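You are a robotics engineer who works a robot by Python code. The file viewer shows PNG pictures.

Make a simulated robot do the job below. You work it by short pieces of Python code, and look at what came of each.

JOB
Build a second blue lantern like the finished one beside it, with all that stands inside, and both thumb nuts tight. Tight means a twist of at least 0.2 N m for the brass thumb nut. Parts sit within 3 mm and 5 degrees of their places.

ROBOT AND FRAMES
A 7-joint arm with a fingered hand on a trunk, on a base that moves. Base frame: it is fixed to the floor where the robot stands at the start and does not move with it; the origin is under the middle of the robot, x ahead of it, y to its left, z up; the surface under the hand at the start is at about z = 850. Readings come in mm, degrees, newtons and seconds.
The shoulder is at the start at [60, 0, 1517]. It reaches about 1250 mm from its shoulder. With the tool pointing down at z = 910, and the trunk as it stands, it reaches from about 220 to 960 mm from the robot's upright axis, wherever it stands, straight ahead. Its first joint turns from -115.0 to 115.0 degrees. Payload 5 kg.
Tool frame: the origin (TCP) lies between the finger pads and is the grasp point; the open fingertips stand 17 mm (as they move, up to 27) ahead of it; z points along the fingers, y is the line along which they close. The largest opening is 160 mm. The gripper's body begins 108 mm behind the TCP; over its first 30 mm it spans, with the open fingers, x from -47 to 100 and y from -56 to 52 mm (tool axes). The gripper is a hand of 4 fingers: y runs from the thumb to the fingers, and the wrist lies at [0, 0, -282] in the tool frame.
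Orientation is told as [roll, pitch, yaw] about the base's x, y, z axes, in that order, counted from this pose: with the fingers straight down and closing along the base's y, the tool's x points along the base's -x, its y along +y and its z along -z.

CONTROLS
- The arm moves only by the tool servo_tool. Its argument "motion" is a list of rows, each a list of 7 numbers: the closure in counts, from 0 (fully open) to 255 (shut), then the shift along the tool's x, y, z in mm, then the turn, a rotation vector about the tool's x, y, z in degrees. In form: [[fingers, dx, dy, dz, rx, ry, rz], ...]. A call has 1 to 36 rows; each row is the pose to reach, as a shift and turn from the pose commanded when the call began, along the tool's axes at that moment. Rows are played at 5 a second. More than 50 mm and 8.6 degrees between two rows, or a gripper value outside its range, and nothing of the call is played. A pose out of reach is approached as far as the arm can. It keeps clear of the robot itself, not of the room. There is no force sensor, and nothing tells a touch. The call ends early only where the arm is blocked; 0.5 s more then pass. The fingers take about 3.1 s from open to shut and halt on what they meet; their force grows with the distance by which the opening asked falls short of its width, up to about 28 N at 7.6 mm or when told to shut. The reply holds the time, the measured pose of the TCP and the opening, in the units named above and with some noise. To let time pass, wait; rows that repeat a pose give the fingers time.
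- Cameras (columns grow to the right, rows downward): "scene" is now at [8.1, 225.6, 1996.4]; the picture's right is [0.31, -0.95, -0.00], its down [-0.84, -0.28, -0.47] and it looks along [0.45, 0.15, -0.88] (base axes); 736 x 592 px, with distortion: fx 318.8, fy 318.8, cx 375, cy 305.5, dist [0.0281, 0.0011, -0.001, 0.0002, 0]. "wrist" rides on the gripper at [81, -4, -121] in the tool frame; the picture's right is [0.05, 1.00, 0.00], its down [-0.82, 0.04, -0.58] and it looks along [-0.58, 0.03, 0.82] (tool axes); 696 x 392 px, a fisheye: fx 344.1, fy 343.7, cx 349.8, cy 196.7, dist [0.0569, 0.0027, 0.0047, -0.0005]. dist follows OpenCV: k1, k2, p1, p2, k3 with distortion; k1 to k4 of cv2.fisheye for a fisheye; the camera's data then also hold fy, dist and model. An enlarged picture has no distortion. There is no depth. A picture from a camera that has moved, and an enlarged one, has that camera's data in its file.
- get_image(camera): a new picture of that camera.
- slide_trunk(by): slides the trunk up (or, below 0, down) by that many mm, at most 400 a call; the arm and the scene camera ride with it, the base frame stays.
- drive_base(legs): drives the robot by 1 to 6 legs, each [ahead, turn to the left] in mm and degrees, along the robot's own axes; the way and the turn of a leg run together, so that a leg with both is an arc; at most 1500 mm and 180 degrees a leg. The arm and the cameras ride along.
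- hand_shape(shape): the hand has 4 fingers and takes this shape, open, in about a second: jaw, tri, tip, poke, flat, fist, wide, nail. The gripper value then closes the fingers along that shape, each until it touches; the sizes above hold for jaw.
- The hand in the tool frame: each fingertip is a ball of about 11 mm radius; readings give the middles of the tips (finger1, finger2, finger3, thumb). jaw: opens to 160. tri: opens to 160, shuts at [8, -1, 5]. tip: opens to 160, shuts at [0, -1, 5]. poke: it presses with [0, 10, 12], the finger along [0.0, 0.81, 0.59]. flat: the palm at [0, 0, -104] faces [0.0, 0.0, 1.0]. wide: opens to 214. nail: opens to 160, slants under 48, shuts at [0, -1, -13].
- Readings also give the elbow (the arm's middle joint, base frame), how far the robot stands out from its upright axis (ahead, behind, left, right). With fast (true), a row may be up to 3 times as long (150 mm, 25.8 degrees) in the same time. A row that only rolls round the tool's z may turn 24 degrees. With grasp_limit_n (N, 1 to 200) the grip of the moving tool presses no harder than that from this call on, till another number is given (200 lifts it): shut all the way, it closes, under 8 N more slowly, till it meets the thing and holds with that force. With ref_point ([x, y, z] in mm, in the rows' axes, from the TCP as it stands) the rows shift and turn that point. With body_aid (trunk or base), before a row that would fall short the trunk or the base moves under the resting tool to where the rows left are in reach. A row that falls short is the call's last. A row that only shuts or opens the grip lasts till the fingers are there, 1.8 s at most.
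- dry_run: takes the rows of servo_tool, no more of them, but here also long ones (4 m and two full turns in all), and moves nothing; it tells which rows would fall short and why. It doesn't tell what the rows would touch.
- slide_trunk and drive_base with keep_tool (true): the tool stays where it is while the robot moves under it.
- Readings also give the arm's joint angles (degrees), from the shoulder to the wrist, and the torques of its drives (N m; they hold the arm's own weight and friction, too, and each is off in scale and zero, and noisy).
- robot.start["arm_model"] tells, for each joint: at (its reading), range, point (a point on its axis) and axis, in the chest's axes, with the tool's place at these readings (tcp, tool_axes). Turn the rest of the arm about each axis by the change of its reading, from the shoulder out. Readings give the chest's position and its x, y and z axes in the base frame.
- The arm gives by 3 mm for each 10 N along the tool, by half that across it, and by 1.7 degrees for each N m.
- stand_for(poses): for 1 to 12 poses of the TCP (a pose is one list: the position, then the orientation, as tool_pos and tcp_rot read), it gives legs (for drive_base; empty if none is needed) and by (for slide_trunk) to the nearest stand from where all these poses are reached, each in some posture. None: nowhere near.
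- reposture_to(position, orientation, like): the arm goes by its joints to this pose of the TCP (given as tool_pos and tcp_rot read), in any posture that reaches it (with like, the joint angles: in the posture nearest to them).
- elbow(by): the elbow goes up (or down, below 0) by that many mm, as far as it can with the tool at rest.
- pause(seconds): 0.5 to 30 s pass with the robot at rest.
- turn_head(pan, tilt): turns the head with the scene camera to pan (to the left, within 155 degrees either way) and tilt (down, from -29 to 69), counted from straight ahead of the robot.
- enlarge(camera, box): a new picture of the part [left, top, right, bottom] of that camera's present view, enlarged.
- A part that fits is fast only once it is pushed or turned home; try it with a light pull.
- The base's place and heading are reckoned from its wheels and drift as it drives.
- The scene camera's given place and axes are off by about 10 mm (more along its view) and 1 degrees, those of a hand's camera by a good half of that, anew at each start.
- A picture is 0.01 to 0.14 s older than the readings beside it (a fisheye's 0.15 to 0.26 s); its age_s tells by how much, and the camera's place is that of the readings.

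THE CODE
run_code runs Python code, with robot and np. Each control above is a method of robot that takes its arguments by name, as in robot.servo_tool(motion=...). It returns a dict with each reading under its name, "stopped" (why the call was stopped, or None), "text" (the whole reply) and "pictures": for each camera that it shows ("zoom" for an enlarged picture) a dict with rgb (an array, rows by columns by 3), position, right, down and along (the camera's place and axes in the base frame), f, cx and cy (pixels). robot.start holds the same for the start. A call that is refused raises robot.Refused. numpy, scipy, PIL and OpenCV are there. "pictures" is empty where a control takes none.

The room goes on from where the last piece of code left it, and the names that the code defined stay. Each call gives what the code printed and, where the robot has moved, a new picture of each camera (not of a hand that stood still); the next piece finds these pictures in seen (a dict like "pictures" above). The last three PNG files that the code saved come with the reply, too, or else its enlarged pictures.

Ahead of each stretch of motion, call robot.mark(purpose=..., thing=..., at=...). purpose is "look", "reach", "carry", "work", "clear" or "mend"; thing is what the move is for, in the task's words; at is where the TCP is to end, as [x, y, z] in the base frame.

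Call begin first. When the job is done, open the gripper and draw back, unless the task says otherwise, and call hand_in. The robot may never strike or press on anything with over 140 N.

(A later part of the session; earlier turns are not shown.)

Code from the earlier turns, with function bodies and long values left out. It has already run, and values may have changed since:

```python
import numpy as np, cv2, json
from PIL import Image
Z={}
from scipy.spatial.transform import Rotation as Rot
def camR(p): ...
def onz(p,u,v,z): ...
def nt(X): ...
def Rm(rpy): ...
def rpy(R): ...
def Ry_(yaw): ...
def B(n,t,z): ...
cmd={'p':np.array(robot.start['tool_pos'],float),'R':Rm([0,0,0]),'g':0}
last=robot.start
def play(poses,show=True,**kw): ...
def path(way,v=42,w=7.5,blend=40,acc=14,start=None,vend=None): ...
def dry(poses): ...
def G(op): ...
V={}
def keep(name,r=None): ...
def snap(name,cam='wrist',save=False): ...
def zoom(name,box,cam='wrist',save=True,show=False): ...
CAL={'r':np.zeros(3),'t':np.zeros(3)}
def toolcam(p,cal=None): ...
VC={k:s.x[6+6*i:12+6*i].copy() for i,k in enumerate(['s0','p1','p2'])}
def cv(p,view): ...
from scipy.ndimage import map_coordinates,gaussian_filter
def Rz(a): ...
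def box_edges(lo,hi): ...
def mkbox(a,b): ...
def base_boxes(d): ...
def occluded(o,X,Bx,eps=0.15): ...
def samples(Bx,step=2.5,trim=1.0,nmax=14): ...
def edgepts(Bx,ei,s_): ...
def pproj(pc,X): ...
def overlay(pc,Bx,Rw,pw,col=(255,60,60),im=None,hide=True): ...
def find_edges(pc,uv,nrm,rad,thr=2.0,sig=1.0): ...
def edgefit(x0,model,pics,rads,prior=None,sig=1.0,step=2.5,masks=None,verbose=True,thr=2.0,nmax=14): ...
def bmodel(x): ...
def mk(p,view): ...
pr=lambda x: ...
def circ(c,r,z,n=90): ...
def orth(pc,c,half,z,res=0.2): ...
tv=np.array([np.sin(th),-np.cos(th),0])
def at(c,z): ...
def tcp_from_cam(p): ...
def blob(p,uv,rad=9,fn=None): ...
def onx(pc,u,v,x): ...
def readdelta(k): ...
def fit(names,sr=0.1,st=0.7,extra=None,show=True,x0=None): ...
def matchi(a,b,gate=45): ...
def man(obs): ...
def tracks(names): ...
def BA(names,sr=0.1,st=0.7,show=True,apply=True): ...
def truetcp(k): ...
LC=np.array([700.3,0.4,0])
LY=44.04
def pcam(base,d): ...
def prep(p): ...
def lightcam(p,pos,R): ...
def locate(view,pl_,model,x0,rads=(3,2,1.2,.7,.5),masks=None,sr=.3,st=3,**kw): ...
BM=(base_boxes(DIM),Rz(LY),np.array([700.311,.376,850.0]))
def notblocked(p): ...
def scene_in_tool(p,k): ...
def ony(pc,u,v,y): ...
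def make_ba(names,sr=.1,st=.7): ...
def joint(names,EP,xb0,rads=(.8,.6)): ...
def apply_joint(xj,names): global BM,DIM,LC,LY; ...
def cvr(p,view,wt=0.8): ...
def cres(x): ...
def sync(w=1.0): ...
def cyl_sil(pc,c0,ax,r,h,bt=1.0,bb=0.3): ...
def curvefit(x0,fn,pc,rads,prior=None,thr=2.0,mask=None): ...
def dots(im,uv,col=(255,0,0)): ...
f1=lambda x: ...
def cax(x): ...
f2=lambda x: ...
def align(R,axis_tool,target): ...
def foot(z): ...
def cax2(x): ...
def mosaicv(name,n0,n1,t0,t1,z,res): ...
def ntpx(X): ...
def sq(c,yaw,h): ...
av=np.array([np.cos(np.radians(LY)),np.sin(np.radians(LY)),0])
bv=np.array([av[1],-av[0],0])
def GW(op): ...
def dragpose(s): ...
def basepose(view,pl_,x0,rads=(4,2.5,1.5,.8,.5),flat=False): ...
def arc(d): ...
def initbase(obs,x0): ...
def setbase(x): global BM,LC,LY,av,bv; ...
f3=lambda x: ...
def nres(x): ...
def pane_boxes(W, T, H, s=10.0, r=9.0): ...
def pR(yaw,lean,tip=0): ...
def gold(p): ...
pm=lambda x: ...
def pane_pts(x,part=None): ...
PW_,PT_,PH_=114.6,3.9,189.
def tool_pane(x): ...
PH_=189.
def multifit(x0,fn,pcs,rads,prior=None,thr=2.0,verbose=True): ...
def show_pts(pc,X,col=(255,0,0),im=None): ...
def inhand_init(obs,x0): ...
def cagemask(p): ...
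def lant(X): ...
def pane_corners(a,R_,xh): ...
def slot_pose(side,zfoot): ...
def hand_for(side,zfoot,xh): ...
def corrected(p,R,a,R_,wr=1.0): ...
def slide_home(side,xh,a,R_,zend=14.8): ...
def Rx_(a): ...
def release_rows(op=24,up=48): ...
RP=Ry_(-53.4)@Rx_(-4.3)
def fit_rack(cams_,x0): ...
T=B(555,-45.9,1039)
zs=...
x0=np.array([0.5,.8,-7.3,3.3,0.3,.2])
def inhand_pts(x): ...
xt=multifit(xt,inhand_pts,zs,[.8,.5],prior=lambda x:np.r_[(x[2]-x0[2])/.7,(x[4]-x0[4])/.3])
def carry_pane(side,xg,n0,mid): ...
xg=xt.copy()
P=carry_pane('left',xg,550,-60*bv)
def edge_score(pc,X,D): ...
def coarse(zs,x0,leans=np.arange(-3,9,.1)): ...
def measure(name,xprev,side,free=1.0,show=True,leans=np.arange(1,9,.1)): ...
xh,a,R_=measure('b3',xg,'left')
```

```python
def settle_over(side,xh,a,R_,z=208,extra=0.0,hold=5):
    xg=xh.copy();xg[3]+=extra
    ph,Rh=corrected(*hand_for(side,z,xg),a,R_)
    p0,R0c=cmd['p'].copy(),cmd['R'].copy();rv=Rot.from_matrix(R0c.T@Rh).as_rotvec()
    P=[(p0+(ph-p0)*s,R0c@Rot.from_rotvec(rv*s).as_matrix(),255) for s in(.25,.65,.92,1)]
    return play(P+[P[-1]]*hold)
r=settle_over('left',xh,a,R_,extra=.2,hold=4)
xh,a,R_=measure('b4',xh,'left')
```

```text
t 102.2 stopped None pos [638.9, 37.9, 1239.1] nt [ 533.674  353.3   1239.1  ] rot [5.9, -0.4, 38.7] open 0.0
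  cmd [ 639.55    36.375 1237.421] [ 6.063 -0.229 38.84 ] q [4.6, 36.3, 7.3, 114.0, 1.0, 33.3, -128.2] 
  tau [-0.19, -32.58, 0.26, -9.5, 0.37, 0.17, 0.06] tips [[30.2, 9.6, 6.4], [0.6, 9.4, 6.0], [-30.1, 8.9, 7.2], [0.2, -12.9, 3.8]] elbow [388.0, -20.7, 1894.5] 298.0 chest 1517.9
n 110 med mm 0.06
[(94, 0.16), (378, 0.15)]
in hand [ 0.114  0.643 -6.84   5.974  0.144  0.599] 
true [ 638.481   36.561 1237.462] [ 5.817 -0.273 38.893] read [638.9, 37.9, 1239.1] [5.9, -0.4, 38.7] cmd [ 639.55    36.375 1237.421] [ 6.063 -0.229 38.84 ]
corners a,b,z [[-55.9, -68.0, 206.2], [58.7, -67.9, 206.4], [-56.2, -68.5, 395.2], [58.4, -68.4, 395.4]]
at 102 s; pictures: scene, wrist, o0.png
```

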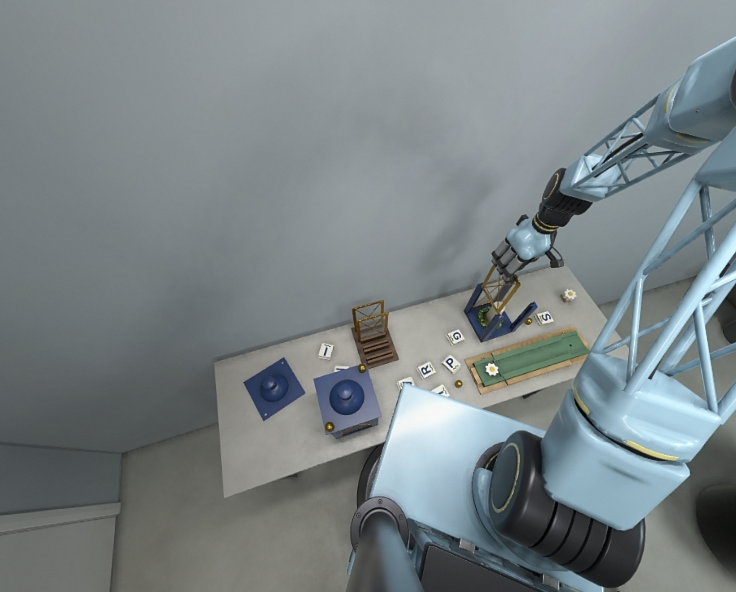

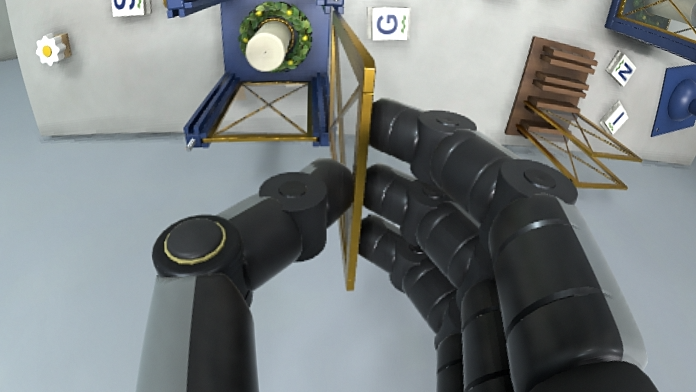

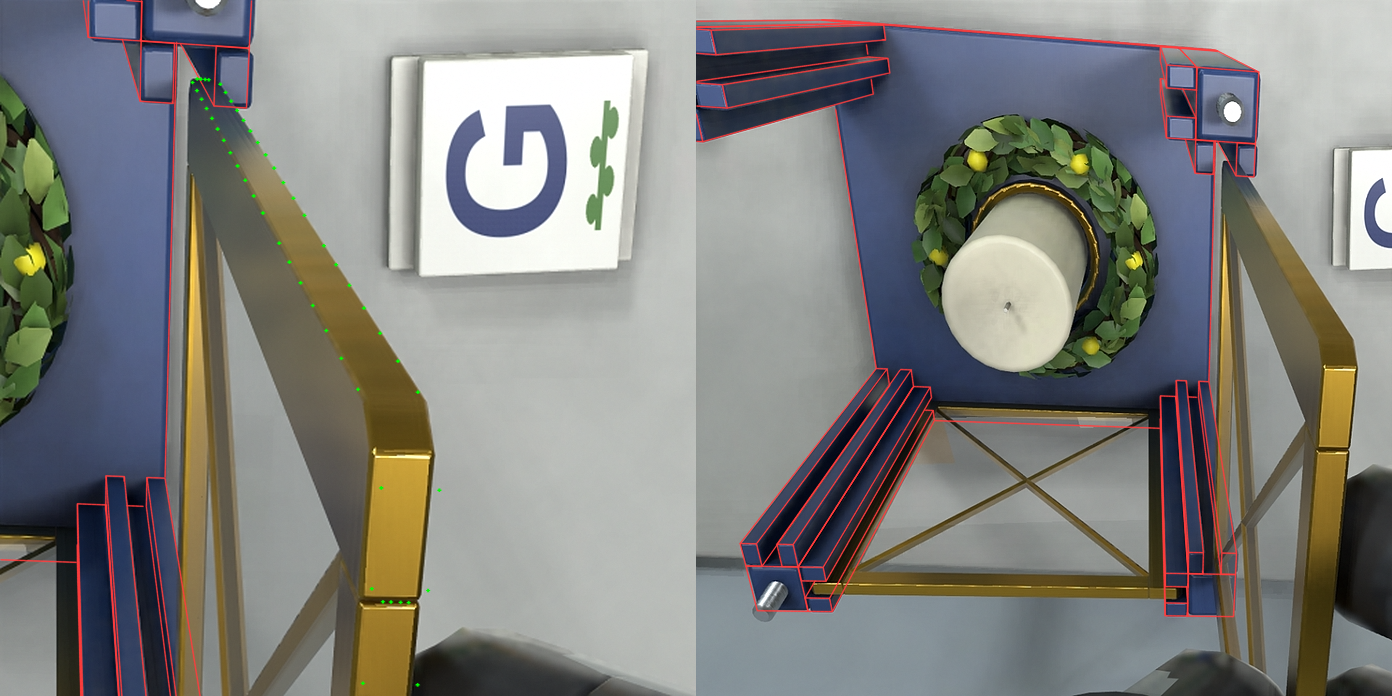

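```python
q1=cv(prep(zoom('b4e',[180,110,240,160])),'b4');q2=cv(prep(zoom('b4f',[290,110,345,160])),'b4')
q0=cv(prep(Z['b4b']),'b4')
pm3=lambda x:(pane_boxes(x[4],3.9,x[5],x[6],x[7]),Rz(LY-90)@Rot.from_euler('x',x[3],degrees=True).as_matrix(),at(LC+x[0]*av+x[1]*bv,849+x[2]))
for h0 in(186,189):
    x=edgefit([67,0.5,15.05,0,116,h0,10,9],pm3,[(lambda x,c=c:c) for c in(q0,q1,q2)],[1.5,1,.6],masks=[gold(c) for c in(q0,q1,q2)],nmax=25,prior=lambda x:np.r_[(x[2]-15.05)/.05,(x[0]-67)/.5,x[3]/.2]*3);print(x)
Image.fromarray(np.hstack([overlay(c,*pm3(x),col=(0,255,0)) for c in(q1,q2)])).save('o0.png')
```

```text
[(81, 0.04), (39, 0.07), (45, 0.04)]
[  66.999    0.246   15.05    -0.01  5316.322  189.007 2610.831    8.458]
[(80, 0.04), (39, 0.08), (44, 0.05)]
[  67.003    0.299   15.05     0.008 9420.53   189.132 4662.846    8.475]
at 102 s; pictures: b4e.png, b4f.png, o0.png
```

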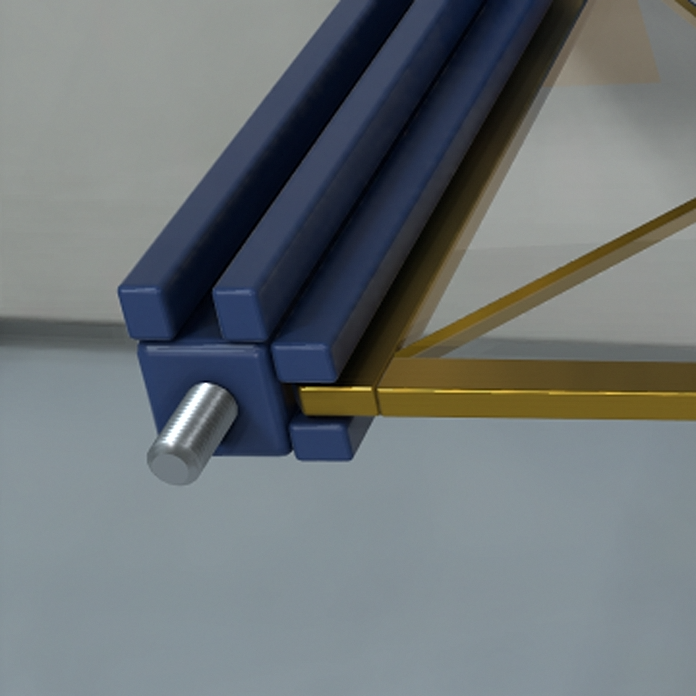

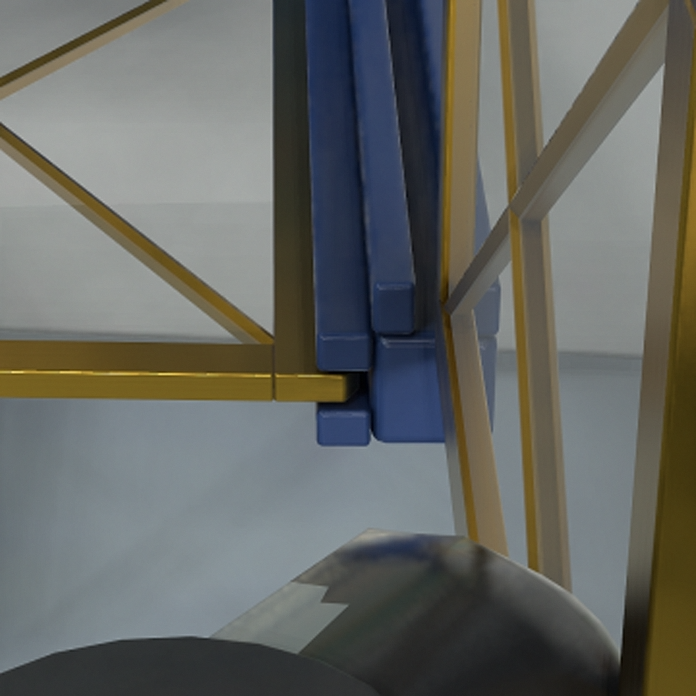

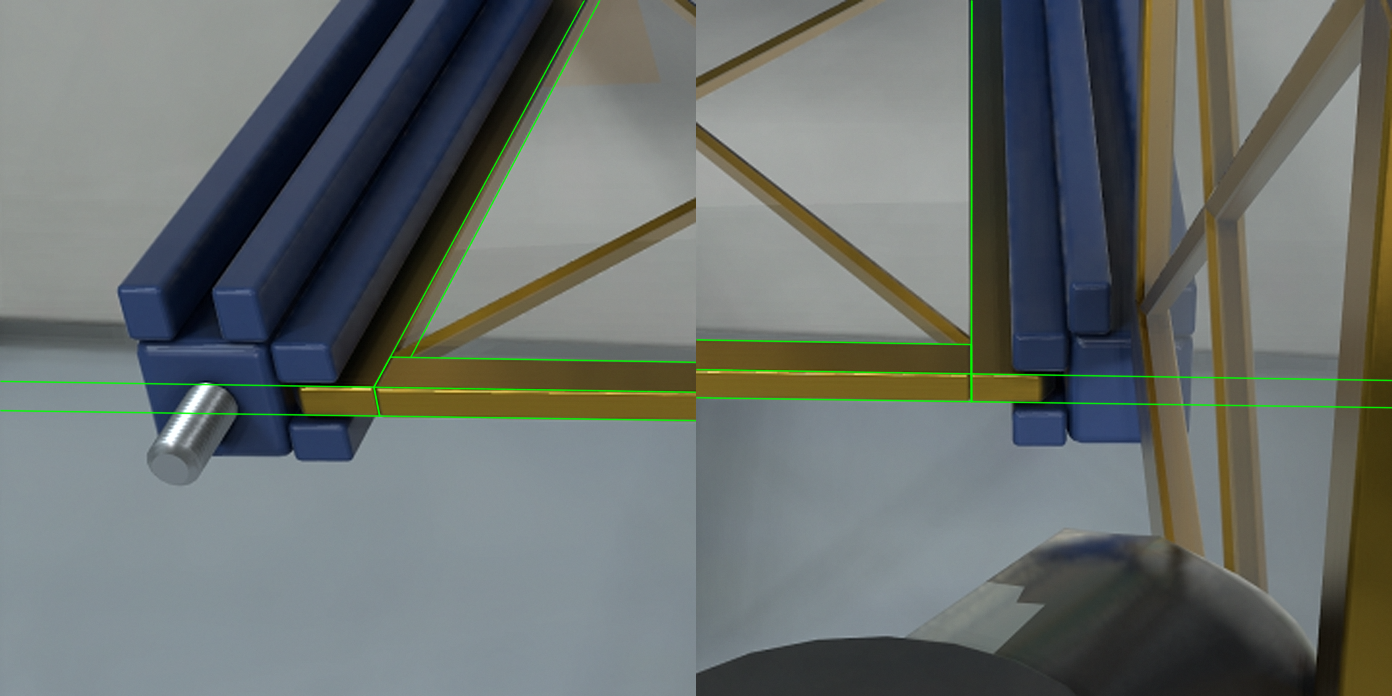

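```python
p0=cmd['p']-1.5*av+0.9*bv+[0,0,.3]
r=play([(p0,cmd['R'],255)]*4)
xh,a,R_=measure('b5',xh,'left',leans=np.arange(4,8,.1))
```

```text
t 103.1 stopped None pos [640.1, 35.5, 1237.9] nt [ 533.193  355.94  1237.9  ] rot [5.9, -0.4, 38.8] open 0.0
  cmd [ 638.932   34.738 1237.721] [ 6.063 -0.229 38.84 ] q [4.8, 36.3, 7.3, 114.0, 1.0, 33.2, -128.4] 
  tau [-0.6, -32.12, 0.11, -9.6, 0.36, 0.11, 0.03] tips [[30.2, 9.6, 6.4], [0.6, 9.4, 6.0], [-30.1, 8.9, 7.2], [0.4, -12.0, 4.8]] elbow [391.2, -21.3, 1896.3] 300.0 chest 1517.9
n 111 med mm 0.07
[(42, 0.09), (198, 0.12)]
in hand [ 0.088  0.625 -6.843  6.046  0.159  0.596] 
true [ 641.337   36.261 1238.384] [ 5.908 -0.395 39.04 ] read [640.1, 35.5, 1237.9] [5.9, -0.4, 38.8] cmd [ 638.932   34.738 1237.721] [ 6.063 -0.229 38.84 ]
corners a,b,z [[-53.5, -65.9, 207.0], [61.1, -66.1, 207.5], [-54.2, -66.3, 396.0], [60.4, -66.5, 396.5]]
at 103 s; pictures: scene, wrist, o0.png
```

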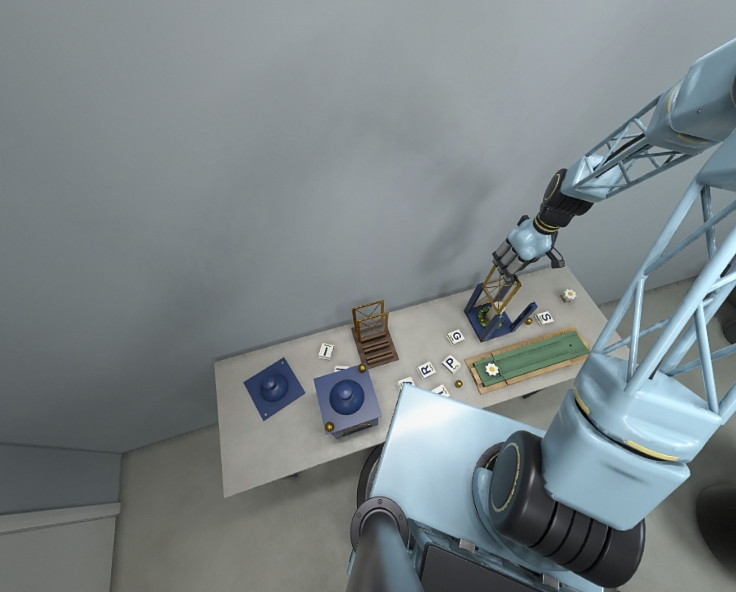

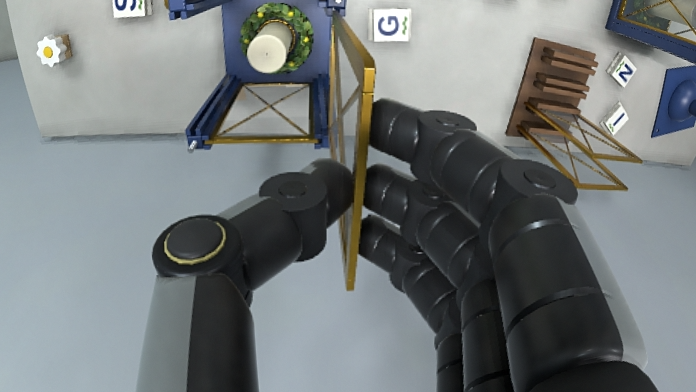

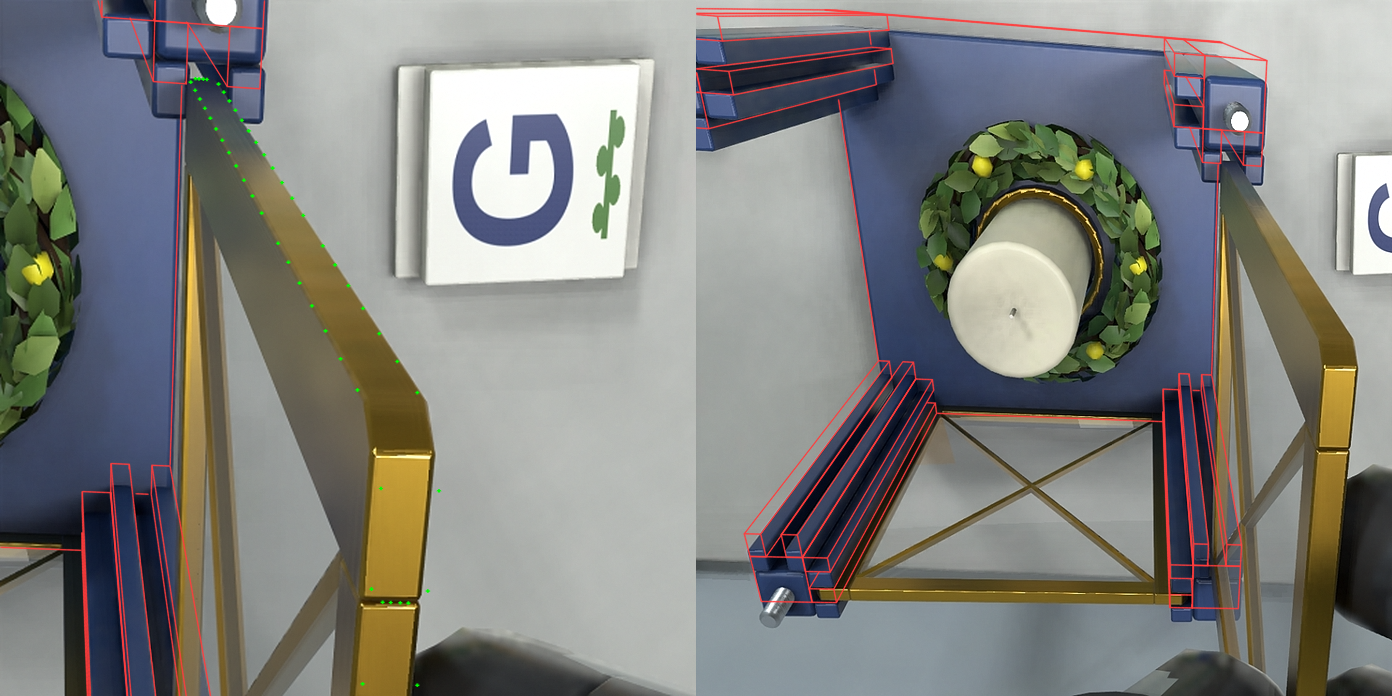

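```python
_locate=locate
def locate(view,pl_,model,x0,masks=None,**kw):
    R=camR(pl_[0]);o=np.array(pl_[0]['position']);Bx,Rw,pw=model
    ei,s_=samples(Bx,2.5);X,D=edgepts(Bx,ei,s_);vis=~occluded(Rw.T@(o+R@CAL['t']-pw),X,Bx);Xw=X[vis]@Rw.T+pw;Dw=D[vis]@Rw.T
    p=max(pl_,key=lambda p:-p['f']);best=(-1,None);edge_score(prep(p)|{} if False else p,Xw[:2],Dw[:2])
    for dx in np.arange(-5,5.1,.5):
        for dy in np.arange(-5,5.1,.5):
            x=np.array(x0,float)+[0,0,0,dx,dy,0];pc=lightcam(p,o+R@(CAL['t']+x[3:]),R@Rot.from_rotvec(CAL['r']+x[:3],degrees=True).as_matrix());pc['_gx']=p['_gx'];pc['_gy']=p['_gy']
            s=edge_score(pc,Xw,Dw)
            if s>best[0]: best=(s,x)
    return _locate(view,pl_,model,best[1],masks=masks,**({'rads':(1.6,1.1,.7,.5)}|kw))
xh,a,R_=measure('b5',xh,'left',leans=np.arange(4,8,.1))
```

```text
n 113 med mm 0.07
[(66, 0.1), (371, 0.14)]
in hand [ 0.056  0.653 -6.831  6.082  0.167  0.64 ] 
true [ 637.895   33.645 1237.235] [ 5.851 -0.336 38.917] read [640.1, 35.5, 1237.9] [5.9, -0.4, 38.8] cmd [ 638.932   34.738 1237.721] [ 6.063 -0.229 38.84 ]
corners a,b,z [[-58.0, -65.9, 206.0], [56.6, -65.7, 206.2], [-58.4, -66.6, 395.0], [56.2, -66.5, 395.2]]
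at 103 s; pictures: o0.png
```

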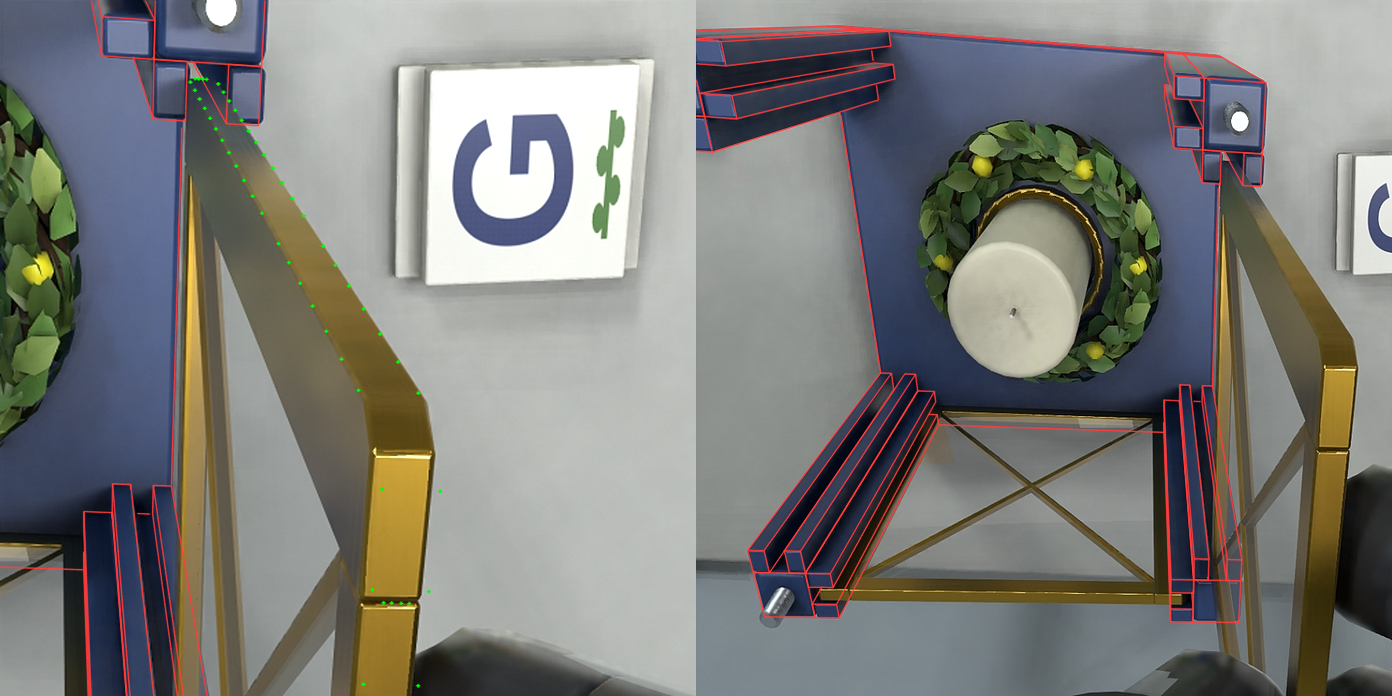

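```python
p0=cmd['p']-0.7*bv+0.3*av;Rh=cmd['R']
r=play([(p0-[0,0,d],Rh,255) for d in(0.3,1.5,3,5.5,9,13,16,16)])
xh2,a,R_=measure('b6',xh,'left',free=4,leans=np.arange(3,9,.1))
```

```text
t 104.8 stopped None pos [638.6, 38.7, 1220.7] nt [ 533.915  352.481 1220.7  ] rot [5.8, -0.3, 38.8] open 0.0
  cmd [ 638.733   35.473 1221.721] [ 6.063 -0.229 38.84 ] q [4.7, 37.8, 7.3, 114.0, 0.7, 31.8, -128.1] 
  tau [-0.12, -33.69, 0.47, -8.84, 0.34, 0.15, 0.09] tips [[30.2, 9.6, 6.4], [0.6, 9.4, 6.0], [-30.1, 8.9, 7.2], [0.0, -12.7, 4.1]] elbow [398.2, -20.7, 1885.0] 306.0 chest 1517.9
n 124 med mm 0.06
[(63, 0.15), (356, 0.12)]
in hand [ 0.559  0.542 -7.106  6.059  0.195  0.294] 
true [ 637.433   35.051 1222.998] [ 5.814 -0.334 38.878] read [638.6, 38.7, 1220.7] [5.8, -0.3, 38.8] cmd [ 638.733   35.473 1221.721] [ 6.063 -0.229 38.84 ]
corners a,b,z [[-58.0, -66.7, 192.0], [56.6, -67.2, 192.2], [-58.4, -67.6, 381.0], [56.2, -68.0, 381.2]]
at 105 s; pictures: scene, wrist, o0.png
```

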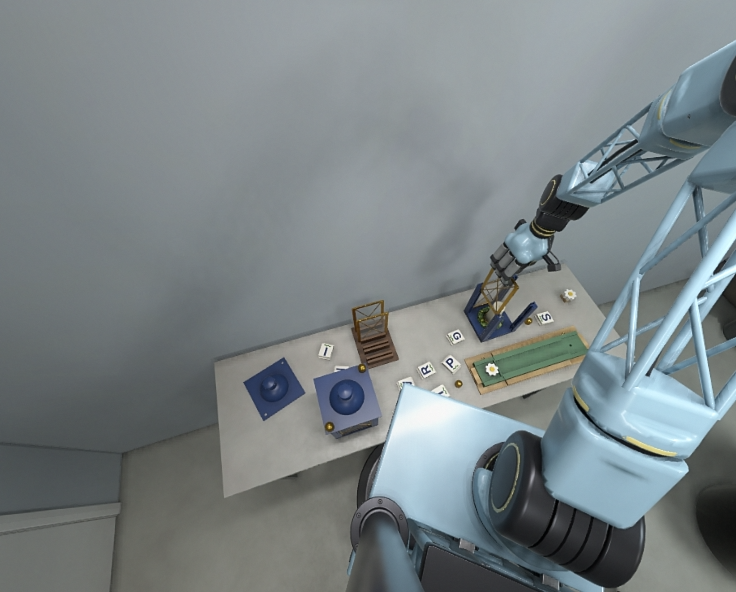

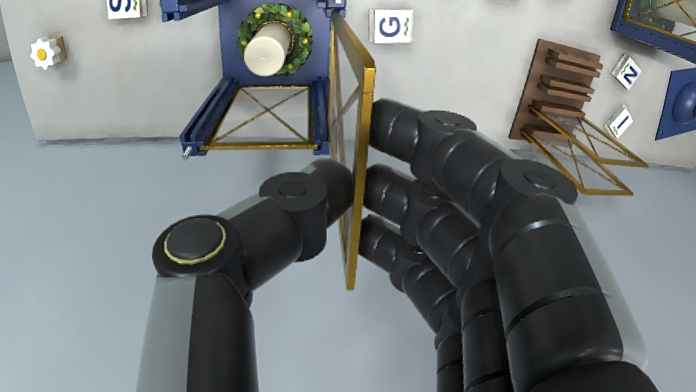

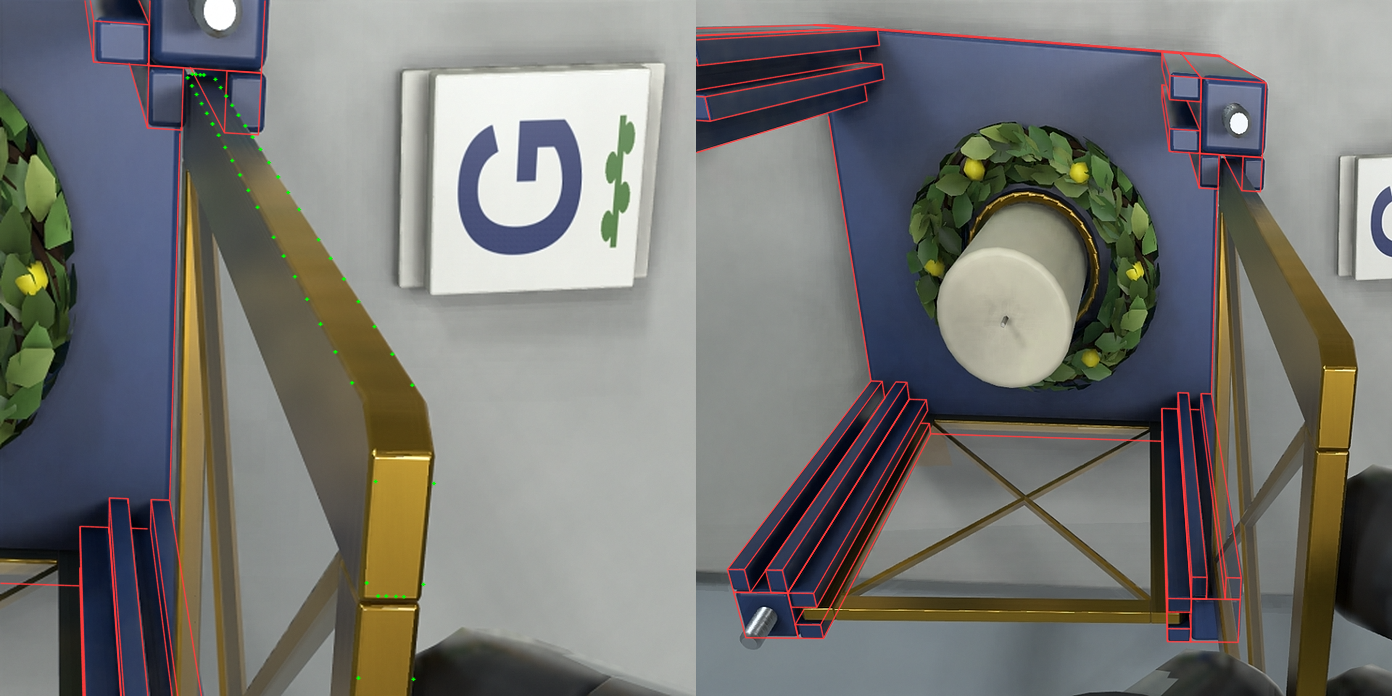

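```python
def home_check(name,xh,side):
    keep(name);V[name]['w']=snap(name+'w')
    zs=[toolcam(prep(zoom(name+k,b,save=False))) for k,b in dict(a=[325,0,395,110],c=[320,230,380,300]).items()]
    def top_pts(x):
        X,D=inhand_pts(x);k=np.r_[np.arange(38),[i for i in range(76,92) if (i-76)%4]];return X[k],D[k]
    x=multifit(xh,top_pts,zs,[1.5,.8,.5],prior=lambda x:np.r_[(x[3]-xh[3])/.3,(x[4]-xh[4])/.3,(x[0]-xh[0])/.5])
    top=np.array(last['tool_pos'])+Rm(last['tcp_rot'])@x[:3];print('in hand',x,'pane top z',top[2],'(home 1053.1)');return top[2]
P=slide_home('left',xh2,a,R_)
r=play(P+[P[-1]]);zt_=home_check('b7',xh2,'left');Image.fromarray(V['b7']['w']['rgb']).save('o1.png')
assert zt_<1055.5 and not r['stopped']
robot.mark(purpose='clear',thing='second pane',at=(cmd['p']+[0,0,48]).tolist())
P0,st,up=release_rows();RP=Ry_(-53.4)@Rx_(-5)
P=P0+path([up,(B(560,250,1115),Ry_(5)@Rx_(-5),G(20)),(B(596,0,1100),RP,G(18)),(B(599,-46,1068),RP,G(18),20)],start=st,blend=[15,40,30],v=44,w=8.2)
print(len(P))
robot.mark(purpose='reach',thing='third pane',at=B(600,-46,1039).tolist())
r=play(P+[P[-1]]);keep('c1p');V['c1p']['w']=snap('c1pw')
zb3=cvr(zoom('c1pd',[300,0,560,260]),'c1p')
```

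```text
t 107.7 stopped None pos [639.6, 35.3, 1047.9] nt [ 532.673  355.8   1047.9  ] rot [5.8, -0.3, 38.8] open 0.0
  cmd [ 639.625   34.11  1045.679] [ 6.063 -0.229 38.84 ] q [4.2, 56.1, 6.3, 109.4, -1.4, 18.2, -127.9] 
  tau [1.58, -35.56, -0.98, -6.43, 0.01, -0.42, 0.0] tips [[29.7, 9.8, 6.7], [0.6, 9.4, 6.0], [-30.2, 9.7, 5.9], [0.2, -11.9, 4.9]] elbow [498.0, -29.3, 1759.9] 381.0 chest 1518.1
n 26 med mm 0.05
in hand [ 0.147  0.832 -7.147  6.06   0.251  0.422] pane top z 1055.0940905694472 (home 1053.1)
20
t 113.3 stopped None pos [451.4, 396.6, 1069.7] nt [ 599.104  -46.125 1069.7  ] rot [4.9, 0.0, -53.1] open 18.6
  cmd [ 451.392  396.437 1068.   ] [  5.    0.  -53.4] q [-54.1, 51.6, -9.6, 119.4, 54.7, 8.1, -42.6] 
  tau [0.14, -34.13, -2.7, -3.98, 0.32, -0.23, 0.03] tips [[29.1, 19.9, 7.1], [0.0, 19.2, 5.9], [-29.9, 19.9, 6.3], [0.4, -21.7, 3.8]] elbow [311.0, 333.7, 1796.7] 449.0 chest 1517.5
at 113 s; pictures: scene, wrist, o1.png, c1pd.png
```

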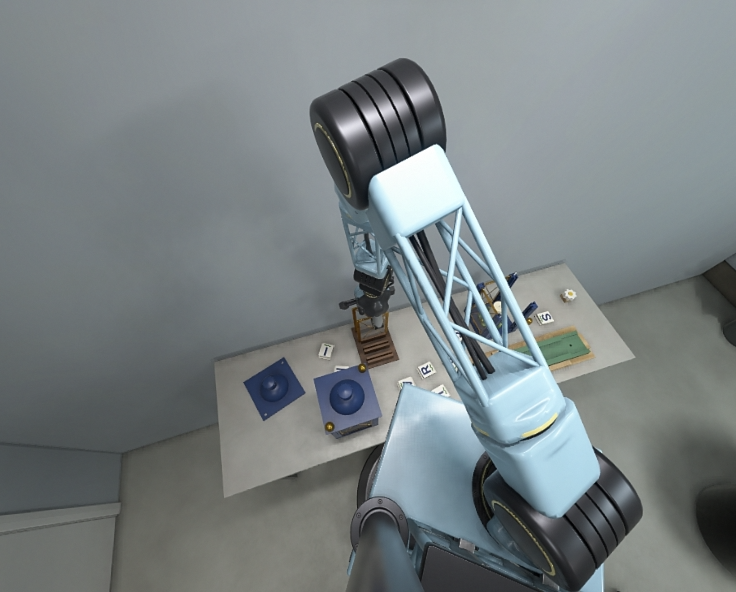

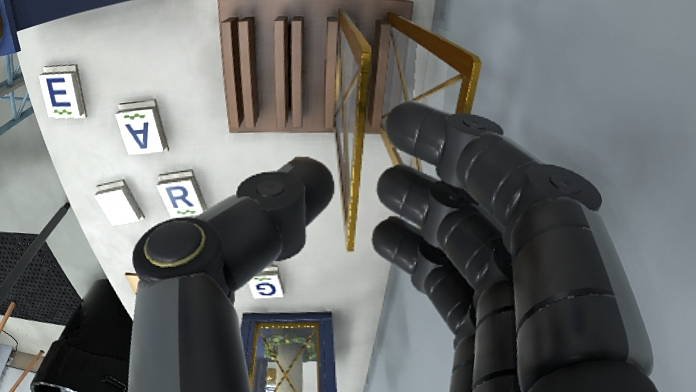

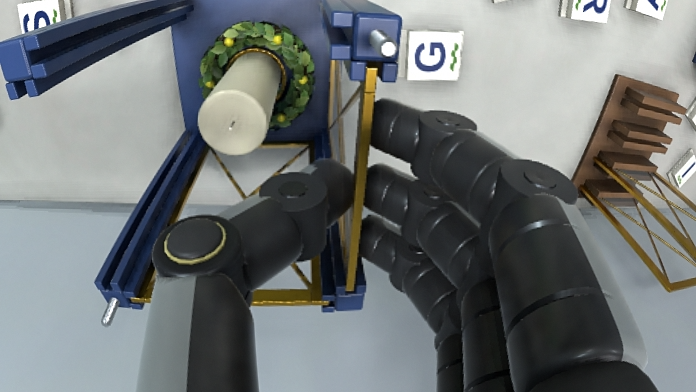

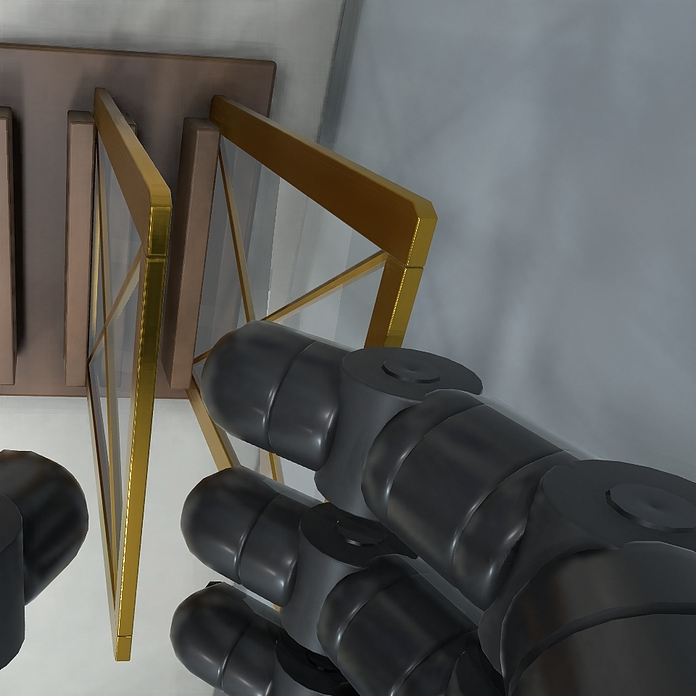

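```python
e1,e2=nt(onz(zb3,156,258,1046.3)),nt(onz(zb3,124,636,1046.3));print(e1,e2,'pane4',nt(onz(zb3,414,266,1046.3)),nt(onz(zb3,219,96,860)))
assert 595<e1[0]<606
sync(.7);tcn=(e1[1]+e2[1])/2
T=B(601,tcn,1039)
P=path([(B((e1[0]+e2[0])/2+1,tcn,1052),RP,G(17),10),(T,RP,G(16),7)],blend=4,acc=6)+[(T,RP,255)]*2
robot.mark(purpose='reach',thing='third pane',at=T.tolist())
r=play(P,grasp_limit_n=14);keep('c2p');V['c2p']['w']=snap('c2pw')
zs=[toolcam(prep(zoom('c2p'+k,b,save=False))) for k,b in dict(a=[325,0,395,110],c=[320,230,380,300],d=[270,10,450,330]).items()]
x0=np.array([0.2,.6,-7.0,4.5,0.2,.3]);xt=multifit(coarse(zs,x0),inhand_pts,zs,[1.2,.8,.5],prior=lambda x:np.r_[(x[2]-x0[2])/.7,(x[4]-x0[4])/.3]);print(xt)
Image.fromarray(np.hstack([show_pts(c,inhand_pts(xt)[0],(0,255,0)) for c in zs[:2]])).save('o1.png')
assert abs(xt[2]+7)<3 and abs(xt[0])<2.5
def carry_pane(side,xg,n0,mid):
    g=255;p0=cmd['p'].copy();R=cmd['R'];ph,Rh=hand_for(side,210,xg)
    Rmid=Rot.from_matrix([R,Rh]).mean().as_matrix()
    way=[(p0+[0,0,42],R,g,14),(p0+[0,0,95]+20*tv,R,g),(B(n0,130,1235),Rmid,g),(at(mid,1272),Rh,g),(at(ph,1272),Rh,g,22),(ph,Rh,g,10)]
    return path(way,blend=[0,35,50,35,12],v=36,w=8,acc=8)
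xg=xt.copy();xg[3]=5.3
P=carry_pane('right',xg,570,LC-90*bv);print(len(P));dry(P)
print([(round(nt(p[0])[1]),round(p[0][2]-182)) for p in P])
robot.mark(purpose='carry',thing='third pane',at=hand_for('right',15,xg)[0].tolist())
r=play(P+[P[-1]]*4)
xh,a,R_=measure('c3p',xg,'right')
```

```text
[ 602.089  -92.273 1046.3  ] [ 601.671    2.013 1046.3  ] pane4 [ 651.659  -92.425 1046.3  ] [ 648.161 -102.338  860.   ]
t 116.1 stopped None pos [454.9, 397.9, 1038.9] nt [ 602.684  -45.063 1038.9  ] rot [4.9, 0.0, -53.1] open 0.0
  cmd [ 453.514  396.942 1039.   ] [  5.    0.  -53.4] q [-50.7, 54.9, -5.8, 117.7, 54.7, 4.8, -43.8] 
  tau [0.57, -34.39, -1.82, -4.0, 0.3, -0.34, 0.05] tips [[29.6, 11.4, 6.5], [0.5, 9.5, 7.0], [-30.4, 10.0, 6.3], [-0.4, -11.3, 3.8]] elbow [339.4, 332.2, 1772.2] 471.0 chest 1517.4
n 144 med mm 0.03
[ 1.042  0.244 -8.169  4.354 -0.091  0.324]
29
every row is in reach
fingertips at the last pose, as now bent (base frame): [[692.0, -79.0, 1235.0], [716.0, -61.0, 1234.0], [739.0, -42.0, 1235.0], [729.0, -78.0, 1235.0]]
[(-45, 863), (-45, 876), (-45, 889), (-44, 903), (-36, 922), (-24, 946), (1, 969), (28, 986), (54, 1004), (81, 1021), (108, 1038), (138, 1051), (170, 1060), (204, 1067), (239, 1073), (273, 1079), (306, 1085), (332, 1088), (353, 1090), (375, 1090), (397, 1090), (418, 1090), (440, 1090), (462, 1090), (480, 1090), (488, 1083), (489, 1074), (489, 1064), (489, 1058)]
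t 122.8 stopped None pos [722.6, -69.0, 1239.4] nt [ 536.423  489.042 1239.4  ] rot [5.2, 0.2, 38.7] open 0.0
  cmd [ 722.095  -69.425 1239.842] [ 5.3    0.076 38.679] q [3.7, 42.3, -5.2, 100.0, 10.4, 42.2, -144.5] 
  tau [-0.16, -37.59, -1.87, -11.44, 0.39, 0.22, 0.18] tips [[30.6, 10.0, 5.5], [0.5, 9.5, 7.0], [-30.4, 10.0, 6.3], [-0.4, -11.3, 3.8]] elbow [429.9, -28.9, 1856.1] 326.0 chest 1517.1
n 106 med mm 0.08
[(82, 0.09), (282, 0.14)]
in hand [ 0.986  0.275 -8.416  5.703  0.04   0.576] 
true [ 720.617  -70.874 1238.86 ] [ 5.197  0.194 38.98 ] read [722.6, -69.0, 1239.4] [5.2, 0.2, 38.7] cmd [ 722.095  -69.425 1239.842] [ 5.3    0.076 38.679]
corners a,b,z [[-60.1, 68.9, 209.5], [54.5, 68.8, 209.0], [-59.3, 67.3, 398.5], [55.3, 67.1, 398.0]]
at 123 s; pictures: scene, wrist, o1.png, o0.png
```

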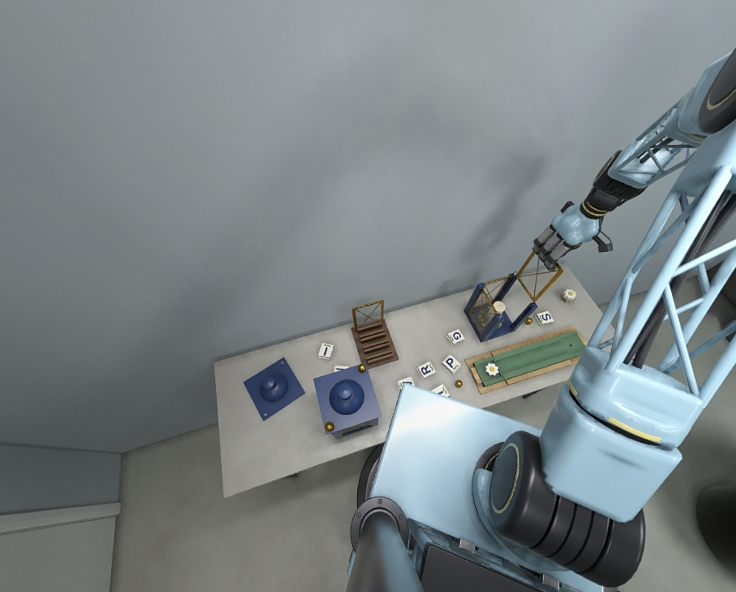

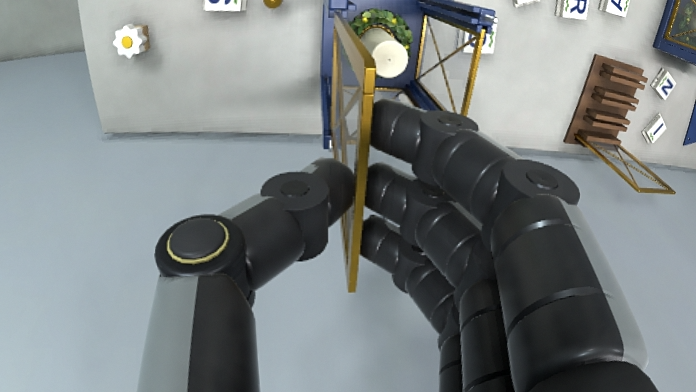

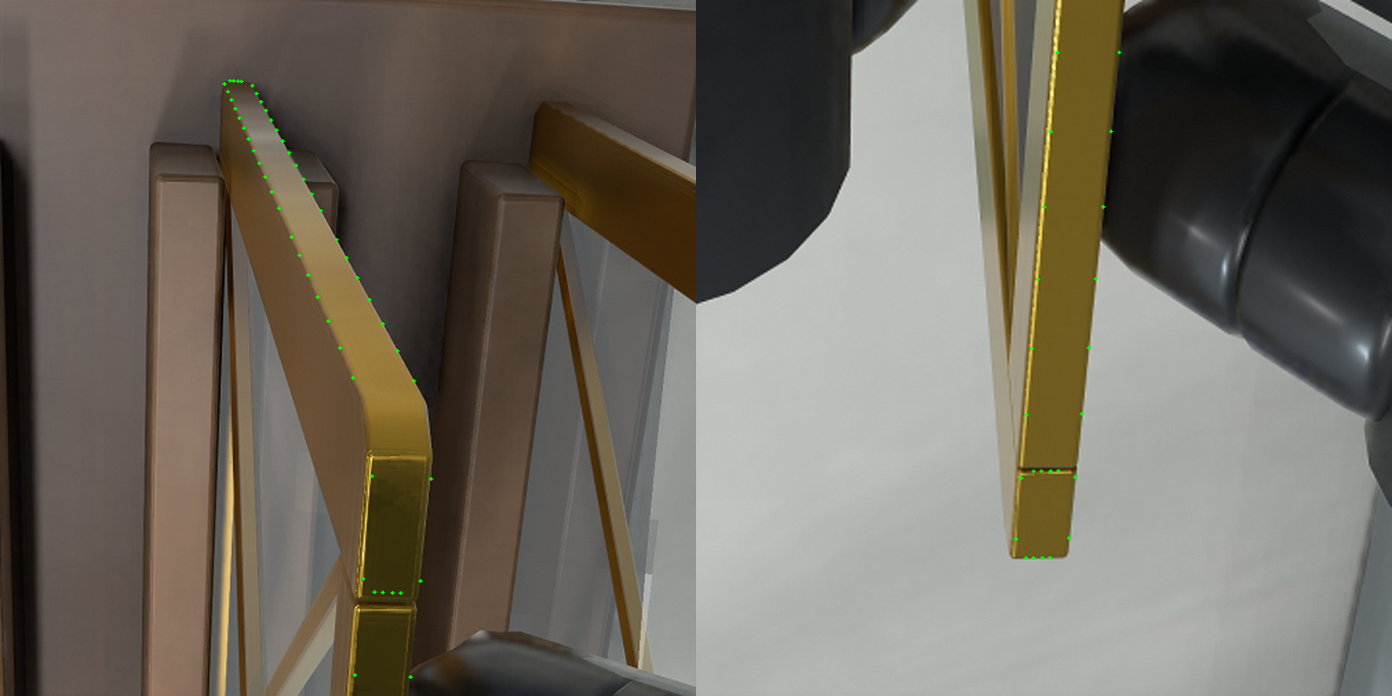

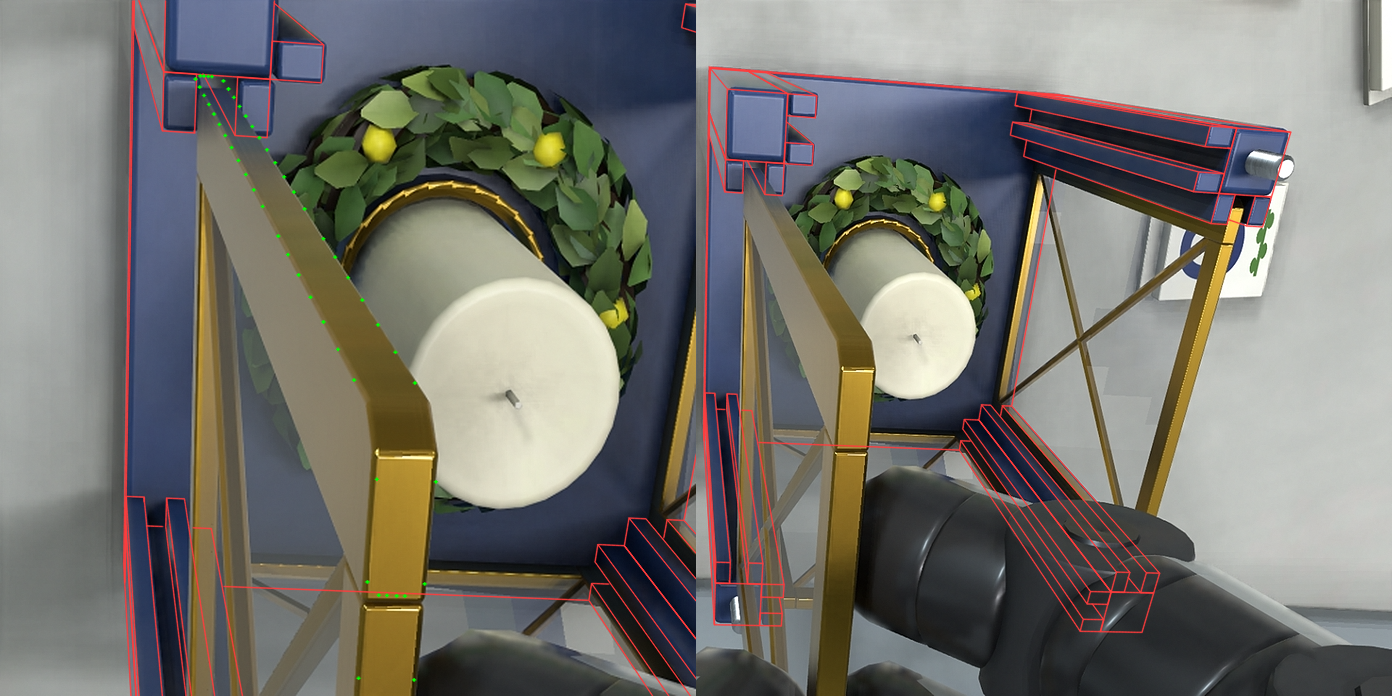

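```python
p0=cmd['p']+1.8*av-1.1*bv+[0,0,-1.5];Rn=cmd['R']@Rx_(-.15)
r=play([((p0+cmd['p'])/2,Rn,255)]+[(p0,Rn,255)]*5)
xh[0]-=.4
xh,a,R_=measure('c4p',xh,'right',leans=np.arange(4,8,.1))
```

```text
t 124.1 stopped None pos [724.1, -67.6, 1236.8] nt [ 538.463  488.823 1236.8  ] rot [5.2, 0.2, 38.7] open 0.0
  cmd [ 722.824  -67.445 1238.342] [ 5.45   0.076 38.679] q [3.6, 42.5, -5.1, 99.8, 10.4, 42.2, -144.3] 
  tau [0.26, -37.75, -1.53, -11.39, 0.33, 0.28, 0.12] tips [[30.6, 10.0, 5.5], [0.5, 9.5, 7.0], [-30.4, 10.0, 6.3], [-0.4, -11.3, 3.8]] elbow [429.2, -24.9, 1853.4] 328.0 chest 1517.1
n 94 med mm 0.08
[(89, 0.12), (294, 0.15)]
in hand [ 0.632  0.379 -8.422  5.567  0.052  0.624] 
true [ 721.851  -69.308 1237.278] [ 5.203  0.155 38.95 ] read [724.1, -67.6, 1236.8] [5.2, 0.2, 38.7] cmd [ 722.824  -67.445 1238.342] [ 5.45   0.076 38.679]
corners a,b,z [[-57.8, 67.8, 207.9], [56.8, 67.9, 207.5], [-57.0, 66.6, 396.9], [57.6, 66.7, 396.5]]
at 124 s; pictures: scene, wrist, o0.png
```

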